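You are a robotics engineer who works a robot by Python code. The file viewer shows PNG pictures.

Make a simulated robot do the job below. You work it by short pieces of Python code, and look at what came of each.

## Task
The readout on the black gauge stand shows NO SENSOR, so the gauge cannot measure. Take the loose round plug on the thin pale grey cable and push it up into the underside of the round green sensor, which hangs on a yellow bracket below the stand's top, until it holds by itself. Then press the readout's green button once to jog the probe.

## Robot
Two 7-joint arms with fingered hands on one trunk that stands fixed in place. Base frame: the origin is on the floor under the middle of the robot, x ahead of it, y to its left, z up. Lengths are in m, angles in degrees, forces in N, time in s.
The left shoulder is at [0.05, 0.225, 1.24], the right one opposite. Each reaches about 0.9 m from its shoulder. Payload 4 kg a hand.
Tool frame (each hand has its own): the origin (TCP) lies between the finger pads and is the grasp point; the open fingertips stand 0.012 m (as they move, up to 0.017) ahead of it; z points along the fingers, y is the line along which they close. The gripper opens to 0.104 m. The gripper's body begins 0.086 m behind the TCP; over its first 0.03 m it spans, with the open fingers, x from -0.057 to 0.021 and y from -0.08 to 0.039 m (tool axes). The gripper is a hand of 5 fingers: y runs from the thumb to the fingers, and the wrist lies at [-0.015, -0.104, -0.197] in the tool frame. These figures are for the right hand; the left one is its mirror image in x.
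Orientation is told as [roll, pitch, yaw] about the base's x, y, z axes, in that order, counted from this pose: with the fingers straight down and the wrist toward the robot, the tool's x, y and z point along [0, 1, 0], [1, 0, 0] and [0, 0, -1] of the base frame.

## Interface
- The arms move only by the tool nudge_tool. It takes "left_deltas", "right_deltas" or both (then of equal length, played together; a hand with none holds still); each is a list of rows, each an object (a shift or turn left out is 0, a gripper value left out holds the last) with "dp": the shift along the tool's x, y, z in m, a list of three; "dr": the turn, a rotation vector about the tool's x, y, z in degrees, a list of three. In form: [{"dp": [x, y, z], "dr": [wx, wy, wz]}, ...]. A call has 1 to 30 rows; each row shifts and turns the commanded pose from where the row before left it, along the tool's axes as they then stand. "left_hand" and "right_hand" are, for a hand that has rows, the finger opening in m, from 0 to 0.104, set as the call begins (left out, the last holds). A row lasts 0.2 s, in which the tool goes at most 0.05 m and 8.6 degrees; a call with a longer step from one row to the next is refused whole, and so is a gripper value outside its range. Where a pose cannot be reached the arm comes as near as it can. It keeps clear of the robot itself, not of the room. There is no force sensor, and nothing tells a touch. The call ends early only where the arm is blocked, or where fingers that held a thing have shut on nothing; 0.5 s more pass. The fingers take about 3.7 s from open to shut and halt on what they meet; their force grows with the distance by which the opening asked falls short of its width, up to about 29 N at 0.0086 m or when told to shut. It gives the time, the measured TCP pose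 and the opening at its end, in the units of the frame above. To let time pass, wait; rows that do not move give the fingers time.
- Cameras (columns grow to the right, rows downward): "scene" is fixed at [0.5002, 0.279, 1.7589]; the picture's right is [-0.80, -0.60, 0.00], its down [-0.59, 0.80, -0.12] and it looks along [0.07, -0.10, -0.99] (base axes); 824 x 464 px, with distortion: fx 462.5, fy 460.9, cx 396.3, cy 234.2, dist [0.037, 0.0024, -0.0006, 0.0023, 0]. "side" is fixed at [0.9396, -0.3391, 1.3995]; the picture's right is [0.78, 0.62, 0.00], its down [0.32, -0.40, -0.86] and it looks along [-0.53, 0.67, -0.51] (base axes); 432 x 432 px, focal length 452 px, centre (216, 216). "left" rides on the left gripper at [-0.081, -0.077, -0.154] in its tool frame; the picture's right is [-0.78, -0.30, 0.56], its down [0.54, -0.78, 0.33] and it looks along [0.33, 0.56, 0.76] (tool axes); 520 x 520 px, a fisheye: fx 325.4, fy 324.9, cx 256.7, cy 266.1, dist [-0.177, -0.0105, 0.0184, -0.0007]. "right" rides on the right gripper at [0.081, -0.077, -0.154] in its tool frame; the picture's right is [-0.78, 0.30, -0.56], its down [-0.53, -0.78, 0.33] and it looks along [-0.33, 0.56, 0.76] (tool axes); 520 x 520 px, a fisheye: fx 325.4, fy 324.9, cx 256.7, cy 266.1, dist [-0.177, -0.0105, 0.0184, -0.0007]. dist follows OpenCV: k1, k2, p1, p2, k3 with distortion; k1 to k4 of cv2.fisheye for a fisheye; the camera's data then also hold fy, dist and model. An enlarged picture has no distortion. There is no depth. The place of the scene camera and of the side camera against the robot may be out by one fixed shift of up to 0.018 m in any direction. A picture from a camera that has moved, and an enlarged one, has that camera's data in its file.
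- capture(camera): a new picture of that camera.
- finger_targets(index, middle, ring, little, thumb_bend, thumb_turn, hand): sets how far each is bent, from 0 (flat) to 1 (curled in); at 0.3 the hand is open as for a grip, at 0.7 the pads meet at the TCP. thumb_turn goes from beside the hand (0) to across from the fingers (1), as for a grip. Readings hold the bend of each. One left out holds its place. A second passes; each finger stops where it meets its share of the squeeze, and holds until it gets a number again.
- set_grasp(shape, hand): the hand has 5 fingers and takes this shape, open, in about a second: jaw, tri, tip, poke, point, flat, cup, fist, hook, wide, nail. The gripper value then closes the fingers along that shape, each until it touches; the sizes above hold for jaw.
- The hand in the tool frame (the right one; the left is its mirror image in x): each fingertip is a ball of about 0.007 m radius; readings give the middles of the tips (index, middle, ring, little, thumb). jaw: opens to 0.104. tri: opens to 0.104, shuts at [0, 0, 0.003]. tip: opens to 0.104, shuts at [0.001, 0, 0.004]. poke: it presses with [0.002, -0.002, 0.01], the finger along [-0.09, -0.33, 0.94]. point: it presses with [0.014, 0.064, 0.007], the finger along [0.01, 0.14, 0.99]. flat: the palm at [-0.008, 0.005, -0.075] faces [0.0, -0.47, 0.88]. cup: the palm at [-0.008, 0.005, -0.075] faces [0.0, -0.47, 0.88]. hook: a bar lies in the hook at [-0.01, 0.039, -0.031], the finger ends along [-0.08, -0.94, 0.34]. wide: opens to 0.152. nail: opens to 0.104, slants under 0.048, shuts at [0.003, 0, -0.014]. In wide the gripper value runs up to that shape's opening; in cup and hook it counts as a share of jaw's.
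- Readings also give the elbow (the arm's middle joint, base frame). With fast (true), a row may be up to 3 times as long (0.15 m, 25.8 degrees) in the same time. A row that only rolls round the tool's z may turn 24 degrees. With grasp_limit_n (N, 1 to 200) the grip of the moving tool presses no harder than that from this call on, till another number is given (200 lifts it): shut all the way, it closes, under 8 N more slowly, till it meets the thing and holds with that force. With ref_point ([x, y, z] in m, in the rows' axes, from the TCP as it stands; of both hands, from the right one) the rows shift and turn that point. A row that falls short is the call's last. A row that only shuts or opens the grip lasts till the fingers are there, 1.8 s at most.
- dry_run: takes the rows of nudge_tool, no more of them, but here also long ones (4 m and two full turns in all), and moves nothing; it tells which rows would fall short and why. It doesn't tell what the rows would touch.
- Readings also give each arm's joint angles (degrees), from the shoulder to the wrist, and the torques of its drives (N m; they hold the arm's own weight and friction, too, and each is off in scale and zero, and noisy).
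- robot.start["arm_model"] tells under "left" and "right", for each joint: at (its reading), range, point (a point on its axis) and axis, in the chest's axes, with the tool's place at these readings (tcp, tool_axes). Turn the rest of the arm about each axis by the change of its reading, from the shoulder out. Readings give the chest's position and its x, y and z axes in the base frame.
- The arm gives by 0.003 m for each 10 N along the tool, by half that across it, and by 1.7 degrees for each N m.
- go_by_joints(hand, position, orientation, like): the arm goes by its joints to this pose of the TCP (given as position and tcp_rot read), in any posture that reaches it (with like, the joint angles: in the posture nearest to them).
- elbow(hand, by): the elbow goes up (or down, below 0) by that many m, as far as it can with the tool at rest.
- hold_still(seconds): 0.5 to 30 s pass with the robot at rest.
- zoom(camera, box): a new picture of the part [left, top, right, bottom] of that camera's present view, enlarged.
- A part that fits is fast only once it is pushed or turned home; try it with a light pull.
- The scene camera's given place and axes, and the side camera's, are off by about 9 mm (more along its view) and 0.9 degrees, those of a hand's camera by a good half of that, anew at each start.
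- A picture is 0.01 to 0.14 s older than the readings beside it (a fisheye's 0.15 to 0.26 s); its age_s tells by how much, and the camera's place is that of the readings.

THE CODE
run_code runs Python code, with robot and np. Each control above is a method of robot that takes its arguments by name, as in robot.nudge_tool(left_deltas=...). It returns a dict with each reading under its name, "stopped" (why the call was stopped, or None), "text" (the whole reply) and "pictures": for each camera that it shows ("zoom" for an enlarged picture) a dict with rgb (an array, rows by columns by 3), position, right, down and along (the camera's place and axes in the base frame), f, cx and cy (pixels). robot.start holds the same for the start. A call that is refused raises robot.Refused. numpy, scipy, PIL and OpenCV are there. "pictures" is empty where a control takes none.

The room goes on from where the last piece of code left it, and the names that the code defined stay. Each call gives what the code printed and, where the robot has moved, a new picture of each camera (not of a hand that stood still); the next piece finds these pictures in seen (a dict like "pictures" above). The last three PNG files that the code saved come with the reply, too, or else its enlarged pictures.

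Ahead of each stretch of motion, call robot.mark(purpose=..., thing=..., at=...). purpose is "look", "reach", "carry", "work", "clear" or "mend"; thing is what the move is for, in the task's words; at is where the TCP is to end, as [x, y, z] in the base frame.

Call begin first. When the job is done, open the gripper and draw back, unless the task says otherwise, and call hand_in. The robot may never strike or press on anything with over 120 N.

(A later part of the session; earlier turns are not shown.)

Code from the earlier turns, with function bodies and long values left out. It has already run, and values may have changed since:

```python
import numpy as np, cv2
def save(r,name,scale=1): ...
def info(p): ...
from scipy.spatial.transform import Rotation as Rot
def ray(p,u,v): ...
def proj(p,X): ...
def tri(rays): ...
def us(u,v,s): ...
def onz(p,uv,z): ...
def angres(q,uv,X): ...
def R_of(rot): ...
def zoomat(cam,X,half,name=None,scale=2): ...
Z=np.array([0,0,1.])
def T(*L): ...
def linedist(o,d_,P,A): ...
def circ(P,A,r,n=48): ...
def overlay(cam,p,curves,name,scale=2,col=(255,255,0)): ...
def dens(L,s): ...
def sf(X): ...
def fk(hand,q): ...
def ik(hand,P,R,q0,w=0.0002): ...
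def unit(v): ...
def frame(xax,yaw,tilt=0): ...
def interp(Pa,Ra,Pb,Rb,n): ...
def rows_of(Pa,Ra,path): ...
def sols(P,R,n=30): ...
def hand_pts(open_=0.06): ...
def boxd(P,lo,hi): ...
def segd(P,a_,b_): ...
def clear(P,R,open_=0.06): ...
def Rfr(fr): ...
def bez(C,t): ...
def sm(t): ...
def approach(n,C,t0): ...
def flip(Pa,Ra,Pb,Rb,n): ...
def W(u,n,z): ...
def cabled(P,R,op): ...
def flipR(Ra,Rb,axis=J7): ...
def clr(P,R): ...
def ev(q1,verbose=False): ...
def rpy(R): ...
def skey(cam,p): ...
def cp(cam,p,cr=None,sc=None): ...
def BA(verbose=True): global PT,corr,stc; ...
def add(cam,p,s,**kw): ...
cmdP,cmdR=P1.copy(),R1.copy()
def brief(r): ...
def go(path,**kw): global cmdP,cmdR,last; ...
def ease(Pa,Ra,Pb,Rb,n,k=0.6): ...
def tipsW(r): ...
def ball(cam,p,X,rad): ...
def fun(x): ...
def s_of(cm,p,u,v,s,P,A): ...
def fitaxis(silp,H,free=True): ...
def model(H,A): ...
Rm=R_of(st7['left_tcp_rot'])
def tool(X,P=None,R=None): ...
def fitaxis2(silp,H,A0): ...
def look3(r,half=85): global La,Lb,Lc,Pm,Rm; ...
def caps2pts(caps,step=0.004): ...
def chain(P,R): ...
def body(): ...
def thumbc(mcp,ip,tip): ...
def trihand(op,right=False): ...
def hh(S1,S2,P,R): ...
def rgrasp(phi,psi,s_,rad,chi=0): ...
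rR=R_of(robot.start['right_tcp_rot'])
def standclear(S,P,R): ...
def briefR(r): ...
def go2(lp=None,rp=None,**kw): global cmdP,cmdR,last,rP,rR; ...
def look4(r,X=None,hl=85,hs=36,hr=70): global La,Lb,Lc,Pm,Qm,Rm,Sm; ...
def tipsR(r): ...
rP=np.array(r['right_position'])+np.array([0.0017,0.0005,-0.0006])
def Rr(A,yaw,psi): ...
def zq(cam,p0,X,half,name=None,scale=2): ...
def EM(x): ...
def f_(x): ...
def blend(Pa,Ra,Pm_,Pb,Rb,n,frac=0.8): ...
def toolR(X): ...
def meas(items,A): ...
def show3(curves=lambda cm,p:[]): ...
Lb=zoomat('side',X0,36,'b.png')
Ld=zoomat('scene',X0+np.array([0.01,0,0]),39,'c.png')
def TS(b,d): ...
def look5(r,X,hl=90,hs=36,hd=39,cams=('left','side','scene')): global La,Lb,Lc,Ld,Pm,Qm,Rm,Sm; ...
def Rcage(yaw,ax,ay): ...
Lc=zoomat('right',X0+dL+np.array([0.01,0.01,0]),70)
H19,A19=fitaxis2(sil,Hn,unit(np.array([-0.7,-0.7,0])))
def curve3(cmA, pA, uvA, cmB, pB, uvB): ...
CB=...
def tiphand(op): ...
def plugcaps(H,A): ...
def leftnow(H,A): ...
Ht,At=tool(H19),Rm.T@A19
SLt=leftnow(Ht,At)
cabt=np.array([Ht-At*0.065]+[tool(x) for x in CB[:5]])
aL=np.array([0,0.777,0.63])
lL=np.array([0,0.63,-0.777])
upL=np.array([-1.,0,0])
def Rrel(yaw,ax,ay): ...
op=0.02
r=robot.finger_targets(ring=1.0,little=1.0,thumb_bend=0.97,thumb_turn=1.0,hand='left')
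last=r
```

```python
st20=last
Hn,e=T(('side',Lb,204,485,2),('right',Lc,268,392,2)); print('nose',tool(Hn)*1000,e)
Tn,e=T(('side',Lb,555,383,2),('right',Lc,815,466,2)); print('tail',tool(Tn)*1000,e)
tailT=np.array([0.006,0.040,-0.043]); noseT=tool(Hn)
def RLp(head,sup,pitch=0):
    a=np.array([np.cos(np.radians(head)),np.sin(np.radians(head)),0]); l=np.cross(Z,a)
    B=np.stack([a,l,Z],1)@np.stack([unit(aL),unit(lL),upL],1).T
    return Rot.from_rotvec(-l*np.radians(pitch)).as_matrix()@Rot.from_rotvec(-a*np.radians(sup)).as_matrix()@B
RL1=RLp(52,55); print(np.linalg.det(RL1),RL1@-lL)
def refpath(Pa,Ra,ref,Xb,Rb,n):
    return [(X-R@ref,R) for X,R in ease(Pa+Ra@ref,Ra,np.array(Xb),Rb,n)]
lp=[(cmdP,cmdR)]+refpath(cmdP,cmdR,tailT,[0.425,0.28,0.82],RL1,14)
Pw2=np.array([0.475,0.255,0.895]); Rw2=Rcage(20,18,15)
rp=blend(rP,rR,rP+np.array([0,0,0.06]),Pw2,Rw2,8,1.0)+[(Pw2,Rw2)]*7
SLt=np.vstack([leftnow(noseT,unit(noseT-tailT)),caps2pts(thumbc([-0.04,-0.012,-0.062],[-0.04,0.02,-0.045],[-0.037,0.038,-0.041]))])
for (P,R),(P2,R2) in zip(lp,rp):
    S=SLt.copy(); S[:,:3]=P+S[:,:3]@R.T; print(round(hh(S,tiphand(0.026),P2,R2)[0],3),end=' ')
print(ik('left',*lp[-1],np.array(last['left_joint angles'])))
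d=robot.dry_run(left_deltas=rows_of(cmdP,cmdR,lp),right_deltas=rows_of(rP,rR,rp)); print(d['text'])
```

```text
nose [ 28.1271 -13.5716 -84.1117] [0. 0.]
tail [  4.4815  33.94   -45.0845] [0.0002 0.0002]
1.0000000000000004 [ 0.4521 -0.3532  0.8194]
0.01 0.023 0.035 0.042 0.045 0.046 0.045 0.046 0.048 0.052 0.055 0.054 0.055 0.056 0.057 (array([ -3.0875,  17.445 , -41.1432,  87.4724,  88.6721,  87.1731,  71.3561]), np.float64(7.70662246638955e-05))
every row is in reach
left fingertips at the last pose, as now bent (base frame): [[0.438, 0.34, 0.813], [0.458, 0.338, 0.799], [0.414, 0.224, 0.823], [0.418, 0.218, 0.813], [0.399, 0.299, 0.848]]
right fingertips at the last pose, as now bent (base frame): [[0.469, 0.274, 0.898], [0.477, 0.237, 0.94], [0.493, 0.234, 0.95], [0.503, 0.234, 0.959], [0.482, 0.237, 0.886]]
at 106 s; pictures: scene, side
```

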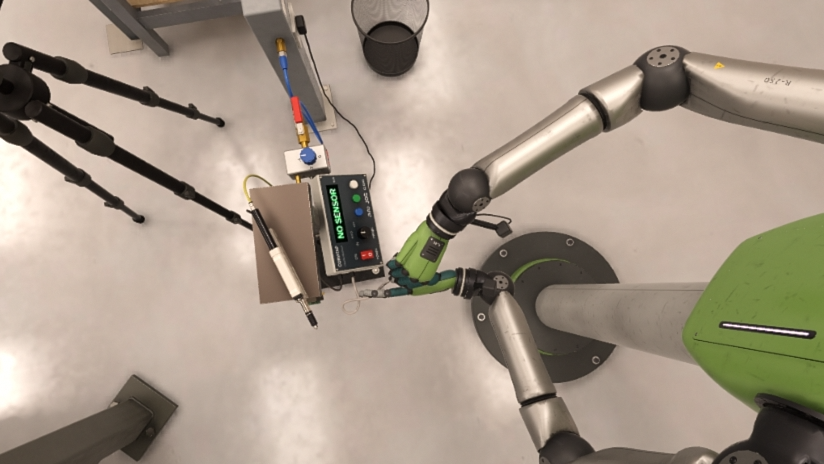

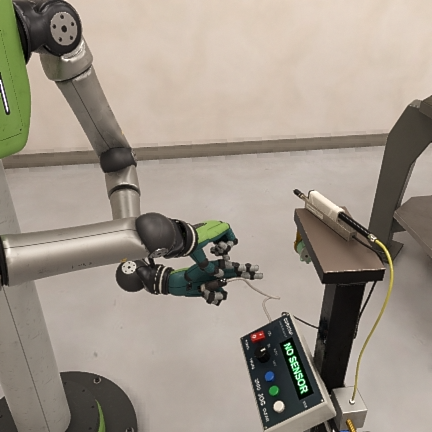

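```python
tailT=tool(Tn)
lp=[(cmdP,cmdR)]+refpath(cmdP,cmdR,tailT,[0.452,0.272,0.803],RL1,12)
rp=blend(rP,rR,rP+np.array([0,0,0.06]),Pw2,Rw2,8,1.0)+[(Pw2,Rw2)]*5
robot.mark(purpose='mend',thing='round plug',at=lp[-1][0].round(3).tolist())
r=go2(lp,rp); print(r['left_fingertips'])
look5(r,np.array([0.47,0.28,0.79]),hl=110,hs=55,hd=45,cams=('right','side','scene'))
```

```text
t 108.6 stopped None pos [0.4755, 0.2566, 0.8534] rot [-137.9, 31.0, 76.6] open 0.0524
 err mm [-0.3475  0.6541  1.6333] deg [ 0.0694  0.0425 -0.3758]
 q [1.2, 14.2, -40.3, 78.9, 88.3, 85.0, 74.8] tau [7.92, 1.36, 0.84, 6.51, -1.0, 0.45, -0.21]
 bend [0.0, 0.0, 0.99, 1.0, 0.98, 0.19] tips [[-0.012, 0.0966, -0.0249], [0.0099, 0.1062, -0.0203], [-0.0403, 0.0367, -0.04]]
R pos [0.4746, 0.255, 0.8948] rot [-15.2, -17.8, 110.3] open 0.0266 err mm [-0.4  0.  -0.2]
 q [60.8, 0.1, -81.3, 70.1, 96.3, -40.1, -62.9]  bend [0.59, 0.93, 0.95, 0.96, 0.61, 1.0] tips [[0.0, 0.0206, 0.0041], [-0.0076, -0.0031, -0.0465], [-0.0004, -0.0214, 0.0029]]
[[-0.012, 0.0966, -0.0249], [0.0099, 0.1062, -0.0203], [0.0256, -0.0098, -0.062], [0.0362, -0.0089, -0.067], [-0.0403, 0.0367, -0.04]]
at 109 s; pictures: scene, right, left, side, a.png, b.png, c.png
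```

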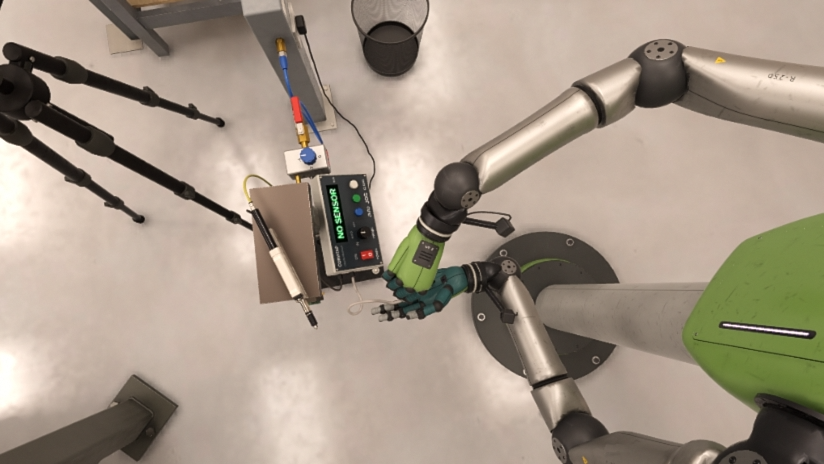

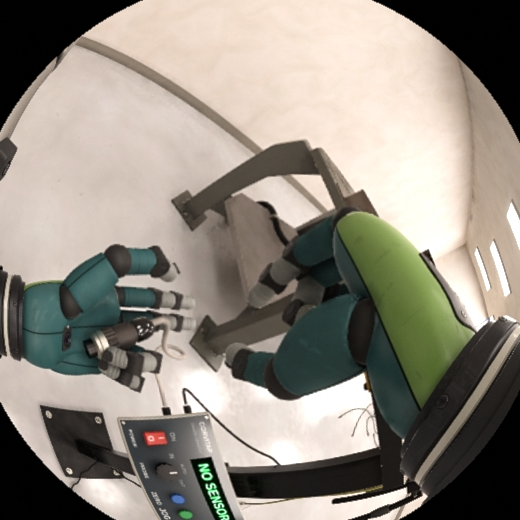

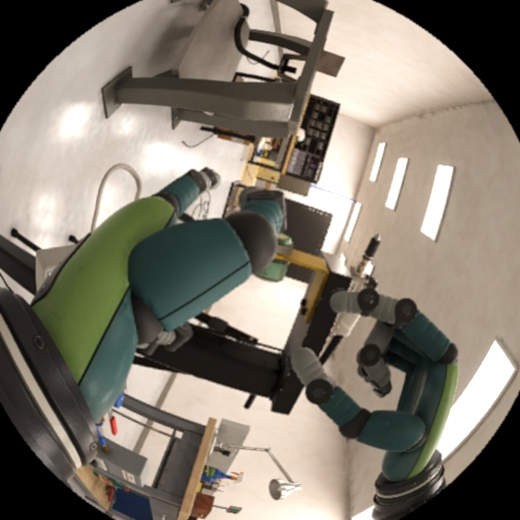

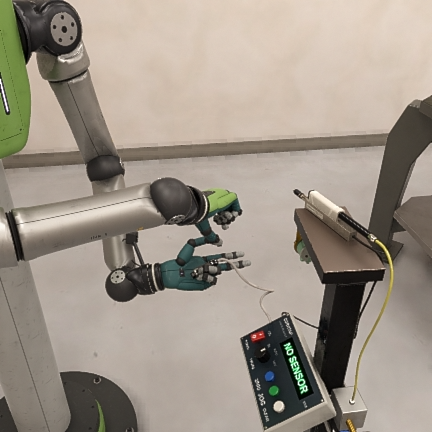

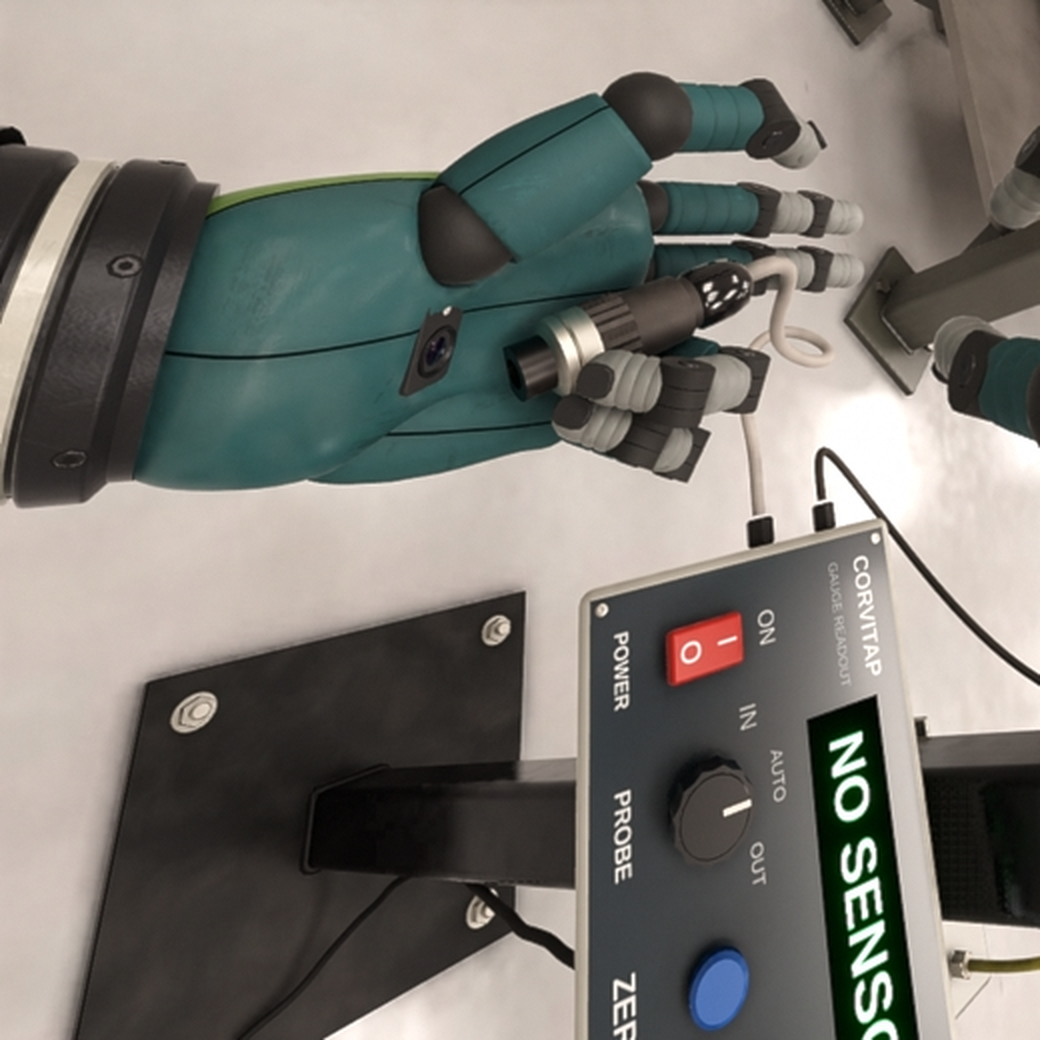

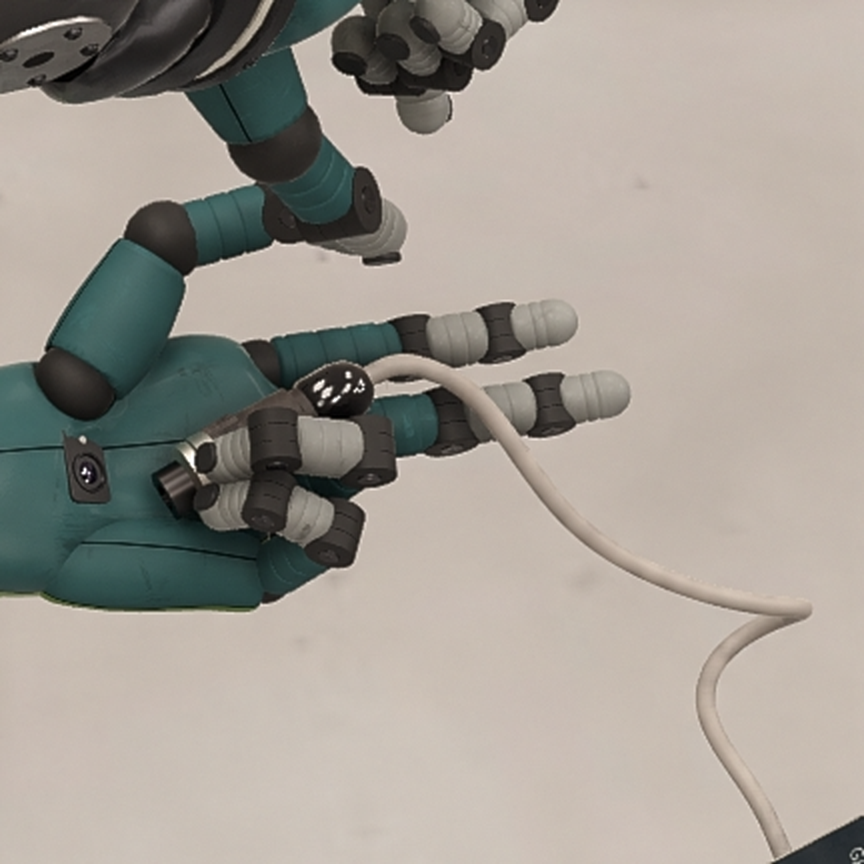

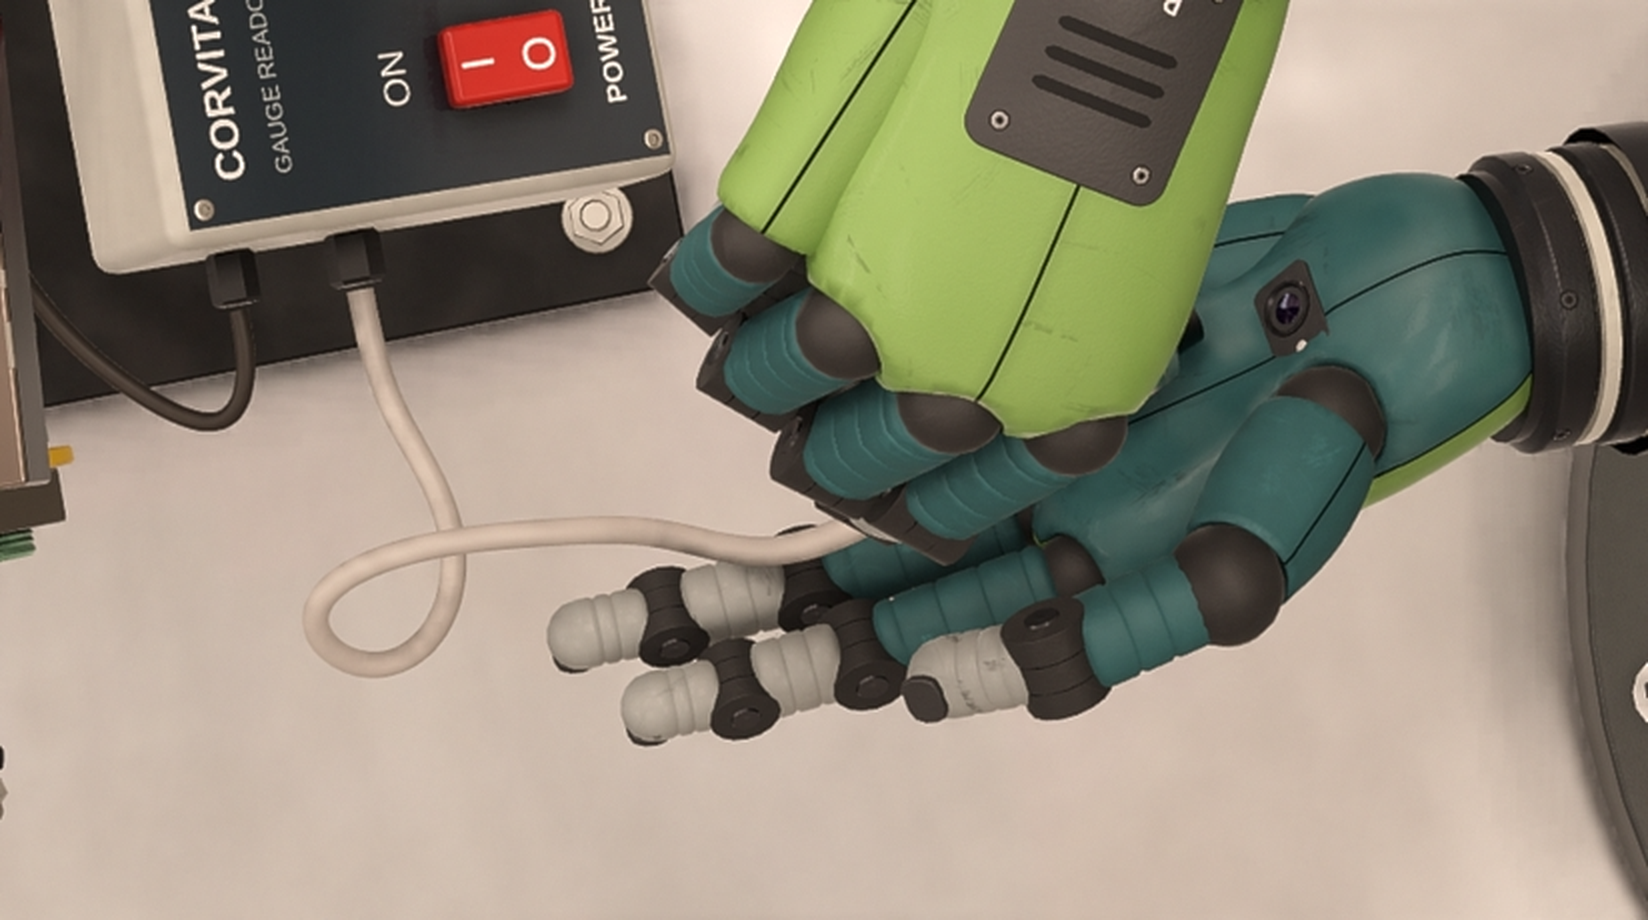

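```python
st21=last
Hn,e=T(('side',Lb,165,498,2),('right',Lc,516,374,2)); print('nose',Hn,tool(Hn)*1000,e)
Tn,e=T(('side',Lb,369,378,2),('right',Lc,745,279,2)); print('tail',Tn,tool(Tn)*1000,e,np.linalg.norm(Hn-Tn))
for k,(b,c,d) in {'mtip':((606,394),(846,268),(582,633)),'itip':((554,322),(845,216),(657,705)),'thMCP':((161,238),(648,115),(1228,584))}.items():
    X,e=T(('side',Lb,*b,2),('right',Lc,*c,2),('scene',Ld,*d,2)); print(k,tool(X)*1000,e)
CB=curve3('scene',Ld,[(850,529),(820,541),(790,548),(755,550),(720,546),(680,537),(640,531),(600,529),(540,532),(480,539),(420,550),(360,570)],'side',Lb,[(369,378),(385,369),(405,365),(430,370),(460,385),(485,406),(505,435),(530,470),(560,510),(600,545),(650,573),(700,591),(750,603),(800,609)])
for x in CB: t=tool(x)-np.array([0,0.034,-0.080]); print('along %.0f  x %.0f  height %.0f'%(t@aL*1000,t[0]*1000,-t@lL*1000))
```

```text
nose [0.4308 0.215  0.7894] [ 29.2418 -10.5791 -82.8006] [0.0009 0.0009]
tail [0.4535 0.2737 0.805 ] [  4.9976  34.837  -43.3205] [0.0003 0.0003] 0.06487741255769873
mtip [ 10.5661 107.8638 -19.6104] [0.0008 0.0011 0.0004]
itip [-11.7548  97.3178 -24.3704] [0.0008 0.0009 0.0005]
thMCP [-40.6203  -9.8572 -68.5198] [0.0008 0.0009 0.0004]
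(850, 529) [416. 367.] [0.4586 0.2881 0.8022] [  2.5  49.3 -38.3] 0.03
(820, 541) [438. 374.] [0.4619 0.2936 0.7983] [  4.2  56.5 -37.1] 0.04
(790, 548) [458. 384.] [0.4657 0.2982 0.7938] [  6.9  63.4 -36.2] 0.04
(755, 550) [483. 404.] [0.471  0.3028 0.7865] [ 12.1  72.1 -35.9] 0.0
(720, 546) [507. 438.] [0.4769 0.3066 0.7751] [ 20.6  82.3 -37.9] 0.03
(680, 537) [536. 478.] [0.4845 0.3104 0.7623] [ 30.9  93.6 -39.6] 0.0
(640, 531) [565. 514.] [0.4919 0.3146 0.7503] [ 40.3 104.8 -40.9] 0.07
(600, 529) [594. 540.] [0.499  0.3196 0.7411] [ 47.6 115.1 -40.4] 0.04
(540, 532) [639. 567.] [0.509 0.328 0.731] [ 55.5 129.2 -37.6] 0.05
(480, 539) [683. 585.] [0.5185 0.3371 0.7233] [ 61.5 142.6 -33.4] 0.01
(420, 550) [727. 597.] [0.5277 0.3468 0.7169] [ 66.1 155.9 -28.6] 0.03
(360, 570) [771. 605.] [0.5358 0.3582 0.7105] [ 69.2 170.3 -24.2] 0.01
along 38  x 3  height 23
along 44  x 4  height 19
along 50  x 7  height 15
along 57  x 12  height 10
along 64  x 21  height 2
along 72  x 31  height -6
along 80  x 40  height -14
along 88  x 48  height -20
along 101  x 56  height -27
along 114  x 62  height -32
along 127  x 66  height -37
along 141  x 69  height -43
at 109 s; pictures: none, as the robot has not moved
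```

```python
noseT,tailT=tool(Hn),tool(Tn); At=unit(noseT-tailT)
for k,(b,c) in {'thIP':((292,211),(772,118)),'rPIP':((372,449),(738,380)),'rDIP':((272,440),(685,388))}.items():
    X,e=T(('side',Lb,*b,2),('right',Lc,*c,2)); print(k,tool(X)*1000,e)
def leftnow2():
    C=body()[:7]
    C+=chain([[0.028,0.027,-0.083],[0.027,0.018,-0.036],[0.026,-0.006,-0.044],[0.0256,-0.0098,-0.062]],[.01,.0095,.0085,.007])
    C+=chain([[0.045,0.017,-0.082],[0.044,0.006,-0.046],[0.039,-0.010,-0.052],[0.036,-0.009,-0.067]],[.009,.008,.007,.006])
    C+=chain([[-0.010,0.032,-0.080],[-0.011,0.066,-0.052],[-0.012,0.0966,-0.025]],[.0105,.009,.007])
    C+=chain([[0.008,0.034,-0.080],[0.009,0.072,-0.050],[0.010,0.106,-0.020]],[.0105,.009,.007])
    C+=thumbc([-0.0406,-0.010,-0.0685],[-0.046,0.018,-0.047],[-0.0403,0.0367,-0.040])
    return caps2pts(C+plugcaps(noseT,At),0.003)
SLt=leftnow2(); cd=unit(tool(CB[0])-tailT)
qR=np.array(last['right_joint angles']); SH=np.array([0.05,-0.225,1.24])
op=0.016; SR=tiphand(op); out=[]
for dy in (0,-12,-24):
  RLx=Rot.from_euler('z',dy,degrees=True).as_matrix()@Rm; PLx=Tn-RLx@tailT
  S=SLt.copy(); S[:,:3]=PLx+S[:,:3]@RLx.T
  best=[]
  for ell in (0.007,0.010):
   for yaw in (20,30,40,50):
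    for ax in (15,25,35):
      for ay in (5,15,25):
        R=Rcage(yaw,ax,ay); Xc=PLx+RLx@(tailT+cd*ell); P=Xc-R@np.array([0,0,0.004-0.008])
        wd=np.linalg.norm(P+R@np.array([-0.015,-0.104,-0.197])-SH)
        if wd>0.668: continue
        d,a_,b_=hh(S,SR,P,R); best.append((round(d*1000,1),ell,yaw,ax,ay,round(wd,3),(RLx.T@(a_-PLx)*1000).round().tolist(),(b_*1000).round().tolist()))
  best.sort(reverse=True); print(dy); [print('  ',*b) for b in best[:6]]
```

```text
thIP [-44.9209  20.5446 -45.6797] [0.0019 0.0019]
rPIP [ 29.8489  19.5821 -34.7641] [0.0001 0.0001]
rDIP [ 25.4493  -7.5613 -43.5807] [0.0013 0.0013]
0
   -6.1 0.01 20 15 15 0.62 [27.0, 18.0, -36.0] [0.0, -23.0, -18.0]
   -6.8 0.01 20 15 5 0.647 [27.0, 18.0, -36.0] [0.0, -24.0, -22.0]
   -6.9 0.007 20 15 15 0.618 [27.0, 19.0, -40.0] [-0.0, -22.0, -15.0]
   -7.7 0.007 20 15 5 0.645 [27.0, 18.0, -36.0] [0.0, -23.0, -18.0]
   -8.0 0.01 30 15 15 0.642 [-40.0, 37.0, -40.0] [4.0, 34.0, -30.0]
   -8.5 0.007 30 15 5 0.668 [27.0, 18.0, -36.0] [0.0, -23.0, -18.0]
-12
   -5.5 0.007 50 15 25 0.662 [-45.0, 21.0, -46.0] [4.0, 35.0, -34.0]
   -6.5 0.01 50 15 25 0.664 [-44.0, 24.0, -45.0] [4.0, 35.0, -34.0]
   -6.6 0.01 20 15 5 0.648 [27.0, 18.0, -36.0] [0.0, -24.0, -22.0]
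   -8.1 0.007 40 15 15 0.663 [-42.0, 30.0, -42.0] [4.0, 34.0, -30.0]
   -8.3 0.007 20 15 5 0.645 [27.0, 18.0, -36.0] [0.0, -23.0, -18.0]
   -8.6 0.01 20 15 15 0.621 [-40.0, 37.0, -40.0] [4.0, 34.0, -30.0]
-24
   -3.3 0.01 40 25 25 0.655 [-11.0, 58.0, -59.0] [0.0, 15.0, 4.0]
   -4.0 0.007 50 15 25 0.662 [-11.0, 55.0, -61.0] [0.0, 15.0, 4.0]
   -4.6 0.01 30 25 15 0.653 [27.0, 18.0, -36.0] [1.0, -25.0, -25.0]
   -4.8 0.007 40 15 25 0.638 [-45.0, 15.0, -49.0] [4.0, 35.0, -34.0]
   -5.0 0.01 50 15 25 0.665 [-11.0, 55.0, -61.0] [0.0, 15.0, 4.0]
   -5.2 0.007 40 25 25 0.652 [27.0, 18.0, -36.0] [1.0, -25.0, -25.0]
at 109 s; pictures: none, as the robot has not moved
```

```python
def leftnow3():
    C=body()[:7]
    C+=chain([[0.028,0.027,-0.083],[0.029,0.019,-0.036],[0.026,-0.007,-0.044],[0.0256,-0.0098,-0.062]],[.01,.0095,.0085,.007])
    C+=chain([[0.045,0.017,-0.082],[0.046,0.006,-0.046],[0.039,-0.010,-0.052],[0.036,-0.009,-0.067]],[.009,.008,.007,.006])
    C+=chain([[-0.010,0.032,-0.080],[-0.011,0.066,-0.052],[-0.012,0.0966,-0.025]],[.0105,.009,.007])
    C+=chain([[0.008,0.034,-0.080],[0.009,0.072,-0.050],[0.010,0.106,-0.020]],[.0105,.009,.007])
    return caps2pts(C+plugcaps(noseT,At),0.003)
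SLt=leftnow3()
cabt=np.array([tailT]+[tool(x) for x in CB]); cl=np.r_[0,np.cumsum(np.linalg.norm(np.diff(cabt,axis=0),axis=1))]
def cab(l): return np.array([np.interp(l,cl,cabt[:,i]) for i in range(3)])
for dy in (0,-15):
  RLx=Rot.from_euler('z',dy,degrees=True).as_matrix()@Rm; PLx=Tn-RLx@tailT
  S=SLt.copy(); S[:,:3]=PLx+S[:,:3]@RLx.T
  for ell in (0.007,0.011,0.05,0.06,0.07,0.08):
   best=[]
   for yaw in (10,20,30,40,50):
    for ax in (5,15,25,35,45,55):
      for ay in (5,15,25,35):
       for oy in (-0.002,0.002):
        R=Rcage(yaw,ax,ay); Xc=PLx+RLx@cab(ell); P=Xc-R@np.array([0,oy,0.004-0.008])
        wd=np.linalg.norm(P+R@np.array([-0.015,-0.104,-0.197])-SH)
        if wd>0.668: continue
        d,a_,b_=hh(S,SR,P,R); best.append((round(d*1000,1),ell,yaw,ax,ay,oy,round(wd,3),(R.T@RLx@unit(cab(ell+.003)-cab(ell-.003))).round(2).tolist(),(RLx.T@(a_-PLx)*1000).round().tolist(),(b_*1000).round().tolist()))
   best.sort(reverse=True); print(dy); [print('  ',*b) for b in best[:3]]
```

```text
0
   -4.3 0.007 50 5 25 0.002 0.647 [-0.74, 0.33, 0.58] [29.0, 19.0, -36.0] [0.0, -23.0, -18.0]
   -4.9 0.007 30 15 35 -0.002 0.596 [-0.41, 0.57, 0.71] [27.0, 3.0, -41.0] [1.0, -28.0, -32.0]
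   -4.9 0.007 30 15 25 -0.002 0.615 [-0.53, 0.57, 0.62] [29.0, 16.0, -37.0] [0.0, -24.0, -22.0]
0
   -3.6 0.011 20 5 15 0.002 0.62 [-0.54, 0.74, 0.4] [-11.0, 66.0, -52.0] [1.0, 20.0, -1.0]
   -3.7 0.011 20 5 5 0.002 0.647 [-0.6, 0.74, 0.3] [-11.0, 66.0, -52.0] [1.0, 20.0, -1.0]
   -3.9 0.011 20 5 25 0.002 0.597 [-0.46, 0.74, 0.49] [8.0, 29.0, -49.0] [-0.0, -20.0, -9.0]
0
   -8.8 0.05 30 5 35 -0.002 0.629 [0.05, -0.05, 1.0] [-12.0, 82.0, -37.0] [3.0, 30.0, -18.0]
   -9.1 0.05 20 5 35 -0.002 0.618 [0.07, 0.04, 1.0] [-12.0, 85.0, -35.0] [3.0, 30.0, -18.0]
   -9.5 0.05 40 5 35 -0.002 0.645 [0.05, -0.14, 0.99] [-11.0, 78.0, -42.0] [3.0, 30.0, -18.0]
0
   -8.6 0.06 20 5 25 -0.002 0.643 [-0.14, -0.01, 0.99] [-12.0, 90.0, -31.0] [3.0, 32.0, -24.0]
   -9.2 0.06 30 5 25 -0.002 0.657 [-0.15, -0.11, 0.98] [-12.0, 90.0, -31.0] [-9.0, 26.0, -31.0]
   -9.2 0.06 20 5 35 0.002 0.625 [0.03, -0.01, 1.0] [-12.0, 85.0, -35.0] [4.0, 33.0, -27.0]
0
   -8.4 0.07 10 5 25 -0.002 0.641 [-0.13, 0.11, 0.98] [-12.0, 97.0, -25.0] [-9.0, 27.0, -38.0]
   -10.3 0.07 20 5 25 -0.002 0.652 [-0.16, 0.01, 0.99] [-12.0, 94.0, -27.0] [-9.0, 26.0, -35.0]
   -10.9 0.07 20 5 25 0.002 0.65 [-0.16, 0.01, 0.99] [-12.0, 87.0, -33.0] [4.0, 35.0, -37.0]
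0
   -10.1 0.08 10 15 15 0.002 0.664 [-0.31, -0.02, 0.95] [-12.0, 94.0, -27.0] [5.0, 34.0, -41.0]
   -12.6 0.08 10 15 15 -0.002 0.666 [-0.31, -0.02, 0.95] [-12.0, 97.0, -25.0] [5.0, 34.0, -41.0]
   -12.8 0.08 10 5 25 0.002 0.648 [-0.14, 0.13, 0.98] [10.0, 101.0, -24.0] [-9.0, 23.0, -31.0]
-15
   -3.0 0.007 50 15 25 0.002 0.662 [-0.8, 0.05, 0.6] [-11.0, 55.0, -61.0] [0.0, 15.0, 4.0]
   -4.0 0.007 50 5 35 0.002 0.626 [-0.69, 0.08, 0.72] [-11.0, 55.0, -61.0] [1.0, 20.0, -1.0]
   -4.1 0.007 50 5 25 0.002 0.647 [-0.81, 0.08, 0.59] [-11.0, 55.0, -61.0] [1.0, 17.0, 2.0]
-15
   -3.9 0.011 10 5 35 0.002 0.573 [-0.42, 0.69, 0.59] [-11.0, 66.0, -52.0] [1.0, 22.0, -4.0]
   -3.9 0.011 10 5 25 0.002 0.587 [-0.52, 0.69, 0.51] [-11.0, 66.0, -52.0] [1.0, 20.0, -1.0]
   -4.1 0.011 50 15 35 0.002 0.645 [-0.69, 0.05, 0.73] [-11.0, 60.0, -57.0] [0.0, 15.0, 4.0]
-15
   -8.3 0.05 10 45 15 -0.002 0.668 [-0.34, -0.55, 0.76] [29.0, 16.0, -37.0] [6.0, -29.0, -71.0]
   -8.8 0.05 10 5 35 -0.002 0.611 [0.06, -0.0, 1.0] [-12.0, 85.0, -35.0] [3.0, 30.0, -18.0]
   -9.0 0.05 20 5 35 -0.002 0.618 [0.05, -0.1, 0.99] [-11.0, 80.0, -40.0] [3.0, 30.0, -18.0]
-15
   -8.8 0.06 10 5 25 -0.002 0.633 [-0.15, -0.06, 0.99] [-12.0, 92.0, -29.0] [-9.0, 26.0, -31.0]
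   -9.4 0.06 20 5 25 -0.002 0.643 [-0.15, -0.15, 0.98] [-12.0, 87.0, -33.0] [-9.0, 26.0, -31.0]
   -9.4 0.06 10 25 15 0.002 0.651 [-0.34, -0.34, 0.88] [10.0, 90.0, -34.0] [1.0, 22.0, -4.0]
-15
   -9.2 0.07 10 25 15 0.002 0.66 [-0.35, -0.31, 0.88] [10.0, 92.0, -32.0] [2.0, 28.0, -12.0]
   -9.3 0.07 20 25 25 0.002 0.661 [-0.21, -0.4, 0.89] [-12.0, 82.0, -37.0] [4.0, 34.0, -30.0]
   -9.6 0.07 30 25 35 0.002 0.666 [-0.06, -0.49, 0.87] [-11.0, 75.0, -44.0] [4.0, 35.0, -34.0]
-15
   -10.7 0.08 10 15 15 0.002 0.664 [-0.35, -0.16, 0.92] [-12.0, 90.0, -31.0] [5.0, 34.0, -41.0]
   -11.4 0.08 10 35 25 -0.002 0.662 [-0.23, -0.43, 0.88] [28.0, 9.0, -39.0] [9.0, -24.0, -94.0]
   -11.5 0.08 30 15 35 0.002 0.663 [-0.03, -0.35, 0.93] [-11.0, 73.0, -46.0] [5.0, 34.0, -44.0]
at 109 s; pictures: none, as the robot has not moved
```

```python
from scipy.optimize import minimize
cabP=np.array([cab(l) for l in np.arange(0,0.07,0.002)])
def near(S,X,rad): return S[np.linalg.norm(S[:,:3]-X,axis=1)<rad]
SLn=near(SLt,tailT,0.09); SRo=near(tiphand(0.012),np.zeros(3),0.10); SRc=near(tiphand(-0.002),np.zeros(3),0.10)
SC=np.c_[cabP,np.full(len(cabP),0.0025)]
def relpose(x):
    R=Rrel(x[0],x[1],x[2]); return cab(x[3]/1000)-R@np.array([0,x[4],4-x[5]])/1000,R
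def score(x,v=False):
    P,R=relpose(x); a=hh(SLn,SRo,P,R); b=hh(SLn,SRc,P,R); c=hh(SC,SRc,P,R)
    if v: print(np.round(x,1),'open',round(a[0]*1000,1),(a[1]*1000).round(),(a[2]*1000).round(),'shut',round(b[0]*1000,1),'cable',round(c[0]*1000,1))
    return -min(a[0],b[0])*1000
for dep in (5,7,9):
  for x0 in ([21,90,0,7,0],[21,70,-15,8,0],[0,80,-10,10,0]):
    s=minimize(lambda x:score(np.r_[x,dep])+max(0,abs(x[4])-2)*5+max(0,abs(x[0]-15)-25)*0.3+max(0,abs(x[2]+15)-25)*0.3,x0,method='Nelder-Mead',options={'initial_simplex':np.array(x0)+np.vstack([np.zeros(5),np.diag([10,10,10,3,1.5])]),'maxfev':300}); score(np.r_[s.x,dep],True)
```

```text
[20.1 98.   0.6  9.7 -1.6  5. ] open 3.6 [  9.  63. -57.] [ -0. -14.   3.] shut 3.6 cable -3.8
[  7.4  96.5 -13.1  10.1   2.    5. ] open 3.4 [-11.  55. -61.] [ 0. 13.  4.] shut 3.4 cable -3.1
[ 13.7  96.9 -12.    9.9   0.    5. ] open 3.5 [-11.  55. -61.] [ 0. 13.  4.] shut 3.5 cable -2.0
[16.3 97.2 -2.8  7.6  0.   7. ] open 2.2 [-11.  52. -64.] [ 0. 13.  4.] shut 2.2 cable -1.5
[  8.5  96.3 -20.    8.8   1.7   7. ] open 2.1 [-11.  55. -61.] [ 0. 13.  4.] shut 2.1 cable -1.7
[ 13.4  96.6 -12.4   8.1   0.5   7. ] open 2.1 [-11.  52. -64.] [ 0. 13.  4.] shut 2.1 cable -0.9
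[28.  98.4  8.3  6.1 -0.9  9. ] open 0.8 [-11.  52. -64.] [ 0. 13.  4.] shut 0.8 cable -2.6
[ 39.9  84.1 -39.9  13.7   2.    9. ] open 1.1 [-11.  52. -64.] [ 0. 13.  4.] shut 1.2 cable -2.4
[  9.1  95.9 -31.3   8.6   1.4   9. ] open 1.0 [-11.  52. -64.] [ 0. 13.  4.] shut 1.0 cable -0.5
at 109 s; pictures: none, as the robot has not moved
```

```python
THB=caps2pts(thumbc([-0.0406,-0.010,-0.0685],[-0.047,0.019,-0.047],[-0.0403,0.0367,-0.040]),0.003)
SLt=np.vstack([leftnow3(),THB]); SLn=near(SLt,tailT,0.09)
for x in ([13,97,-12,8,0,7],[13,102,-10,8,0,7],[10,105,-8,8,0,7],[5,100,-8,8,0.5,7]): score(np.array(x,float),True)
xr=np.array([10,101,-8,8,0.3,7.]); Pr,Rr_=relpose(xr)
RCw=Rcage(15,16,3); RL2=RCw@Rr_.T; RL2=Rot.from_matrix(RL2).as_matrix()
print('long axis',RL2@aL,'normal',RL2@-lL)
tw=np.array([0.455,0.252,0.805]); PL2=tw-RL2@tailT; PCw=PL2+RL2@Pr
lp=refpath(cmdP,cmdR,tailT,tw,RL2,11)
rp=ease(rP,rR,PCw-RCw[:,2]*0.07,RCw,11)
for (P,R),(P2,R2) in zip(lp+[lp[-1]]*4,rp+ease(*rp[-1],PCw,RCw,4)):
    S=SLt.copy(); S[:,:3]=P+S[:,:3]@R.T; print(round(hh(S,tiphand(0.014),P2,R2)[0],3),end=' ')
print(ik('left',*lp[-1],np.array(last['left_joint angles'])),ik('right',PCw,RCw,np.array(last['right_joint angles'])))
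d=robot.dry_run(left_deltas=rows_of(cmdP,cmdR,lp+[lp[-1]]*4),right_deltas=rows_of(rP,rR,rp+ease(*rp[-1],PCw,RCw,4))); print(d['text'])
```

```text
[ 13.  97. -12.   8.   0.   7.] open 2.2 [-11.  52. -64.] [ 0. 13.  4.] shut 1.8 cable -1.4
[ 13. 102. -10.   8.   0.   7.] open 1.6 [  9.  60. -59.] [ -0. -14.   3.] shut 1.5 cable -1.4
[ 10. 105.  -8.   8.   0.   7.] open 0.8 [  9.  60. -59.] [ -0. -14.   3.] shut 1.1 cable -1.4
[  5.  100.   -8.    8.    0.5   7. ] open 1.3 [ 29.  19. -36.] [  1. -24. -25.] shut 0.8 cable -0.8
long axis [0.9907 0.039  0.1328] normal [-0.1271 -0.1233  0.9845]
0.062 0.059 0.056 0.053 0.049 0.045 0.042 0.038 0.035 0.033 0.032 0.02 0.007 0.004 0.002 (array([  3.4608,  37.3473, -59.3014,  82.8177,  73.0655,  73.3978, 133.4602]), np.float64(0.00010974664466873535)) (array([ 53.8578,  -7.2103, -80.3223,  51.5605, 102.0512, -45.7651, -71.146 ]), np.float64(8.694250025253526e-05))
every row is in reach
left fingertips at the last pose, as now bent (base frame): [[0.516, 0.274, 0.791], [0.528, 0.253, 0.788], [0.409, 0.228, 0.81], [0.407, 0.218, 0.804], [0.457, 0.296, 0.812]]
right fingertips at the last pose, as now bent (base frame): [[0.458, 0.275, 0.803], [0.472, 0.24, 0.846], [0.49, 0.238, 0.853], [0.502, 0.238, 0.86], [0.468, 0.235, 0.792]]
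at 109 s; pictures: scene, side
```

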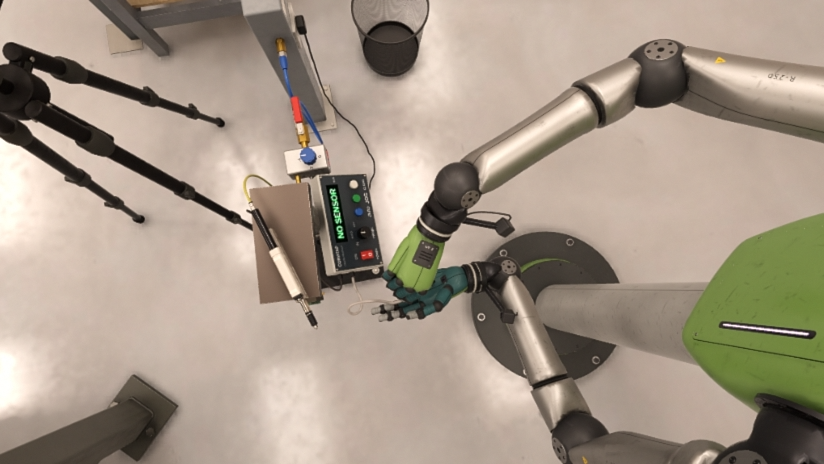

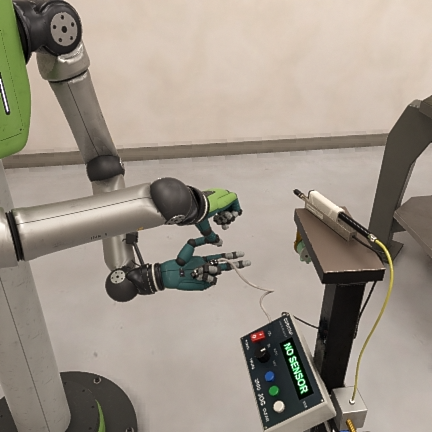

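```python
lp=refpath(cmdP,cmdR,tailT,tw,RL2,11); lp+= [lp[-1]]*2
rp=blend(rP,rR,PCw-RCw[:,2]*0.09,PCw-RCw[:,2]*0.03,RCw,13,0.8)
robot.mark(purpose='mend',thing='thin pale grey cable',at=PCw.round(3).tolist())
r=go2(lp,rp,right_hand=0.014); print(r['left_fingertips'])
look5(r,tw,hl=80,hs=40,hd=39,cams=('right','side','scene'))
```

```text
t 111.7 stopped None pos [0.4501, 0.2512, 0.859] rot [-171.9, 31.5, 7.0] open 0.0524
 err mm [ 2.217   1.0881 -1.3267] deg [ 0.1524  0.4093 -0.3618]
 q [1.8, 36.6, -56.4, 83.1, 71.1, 71.3, 133.8] tau [6.58, 5.93, 3.09, 5.65, -0.6, 0.82, -0.11]
 bend [0.0, 0.0, 0.99, 1.0, 1.0, 0.19] tips [[-0.012, 0.0966, -0.0249], [0.0094, 0.1071, -0.0202], [-0.0403, 0.0367, -0.04]]
R pos [0.4616, 0.247, 0.8292] rot [-3.4, -15.9, 104.9] open 0.0128 err mm [-1.6643  0.9446 -0.1401]
 q [58.5, -3.5, -84.9, 59.0, 104.8, -43.3, -65.7]  bend [0.62, 0.93, 0.95, 0.96, 0.66, 1.0] tips [[0.0008, 0.0159, 0.0041], [-0.0086, -0.0044, -0.0465], [-0.0003, -0.0145, 0.0029]]
[[-0.012, 0.0966, -0.0249], [0.0094, 0.1071, -0.0202], [0.0256, -0.0098, -0.062], [0.0362, -0.0089, -0.067], [-0.0403, 0.0367, -0.04]]
at 112 s; pictures: scene, right, left, side, a.png, b.png, c.png
```

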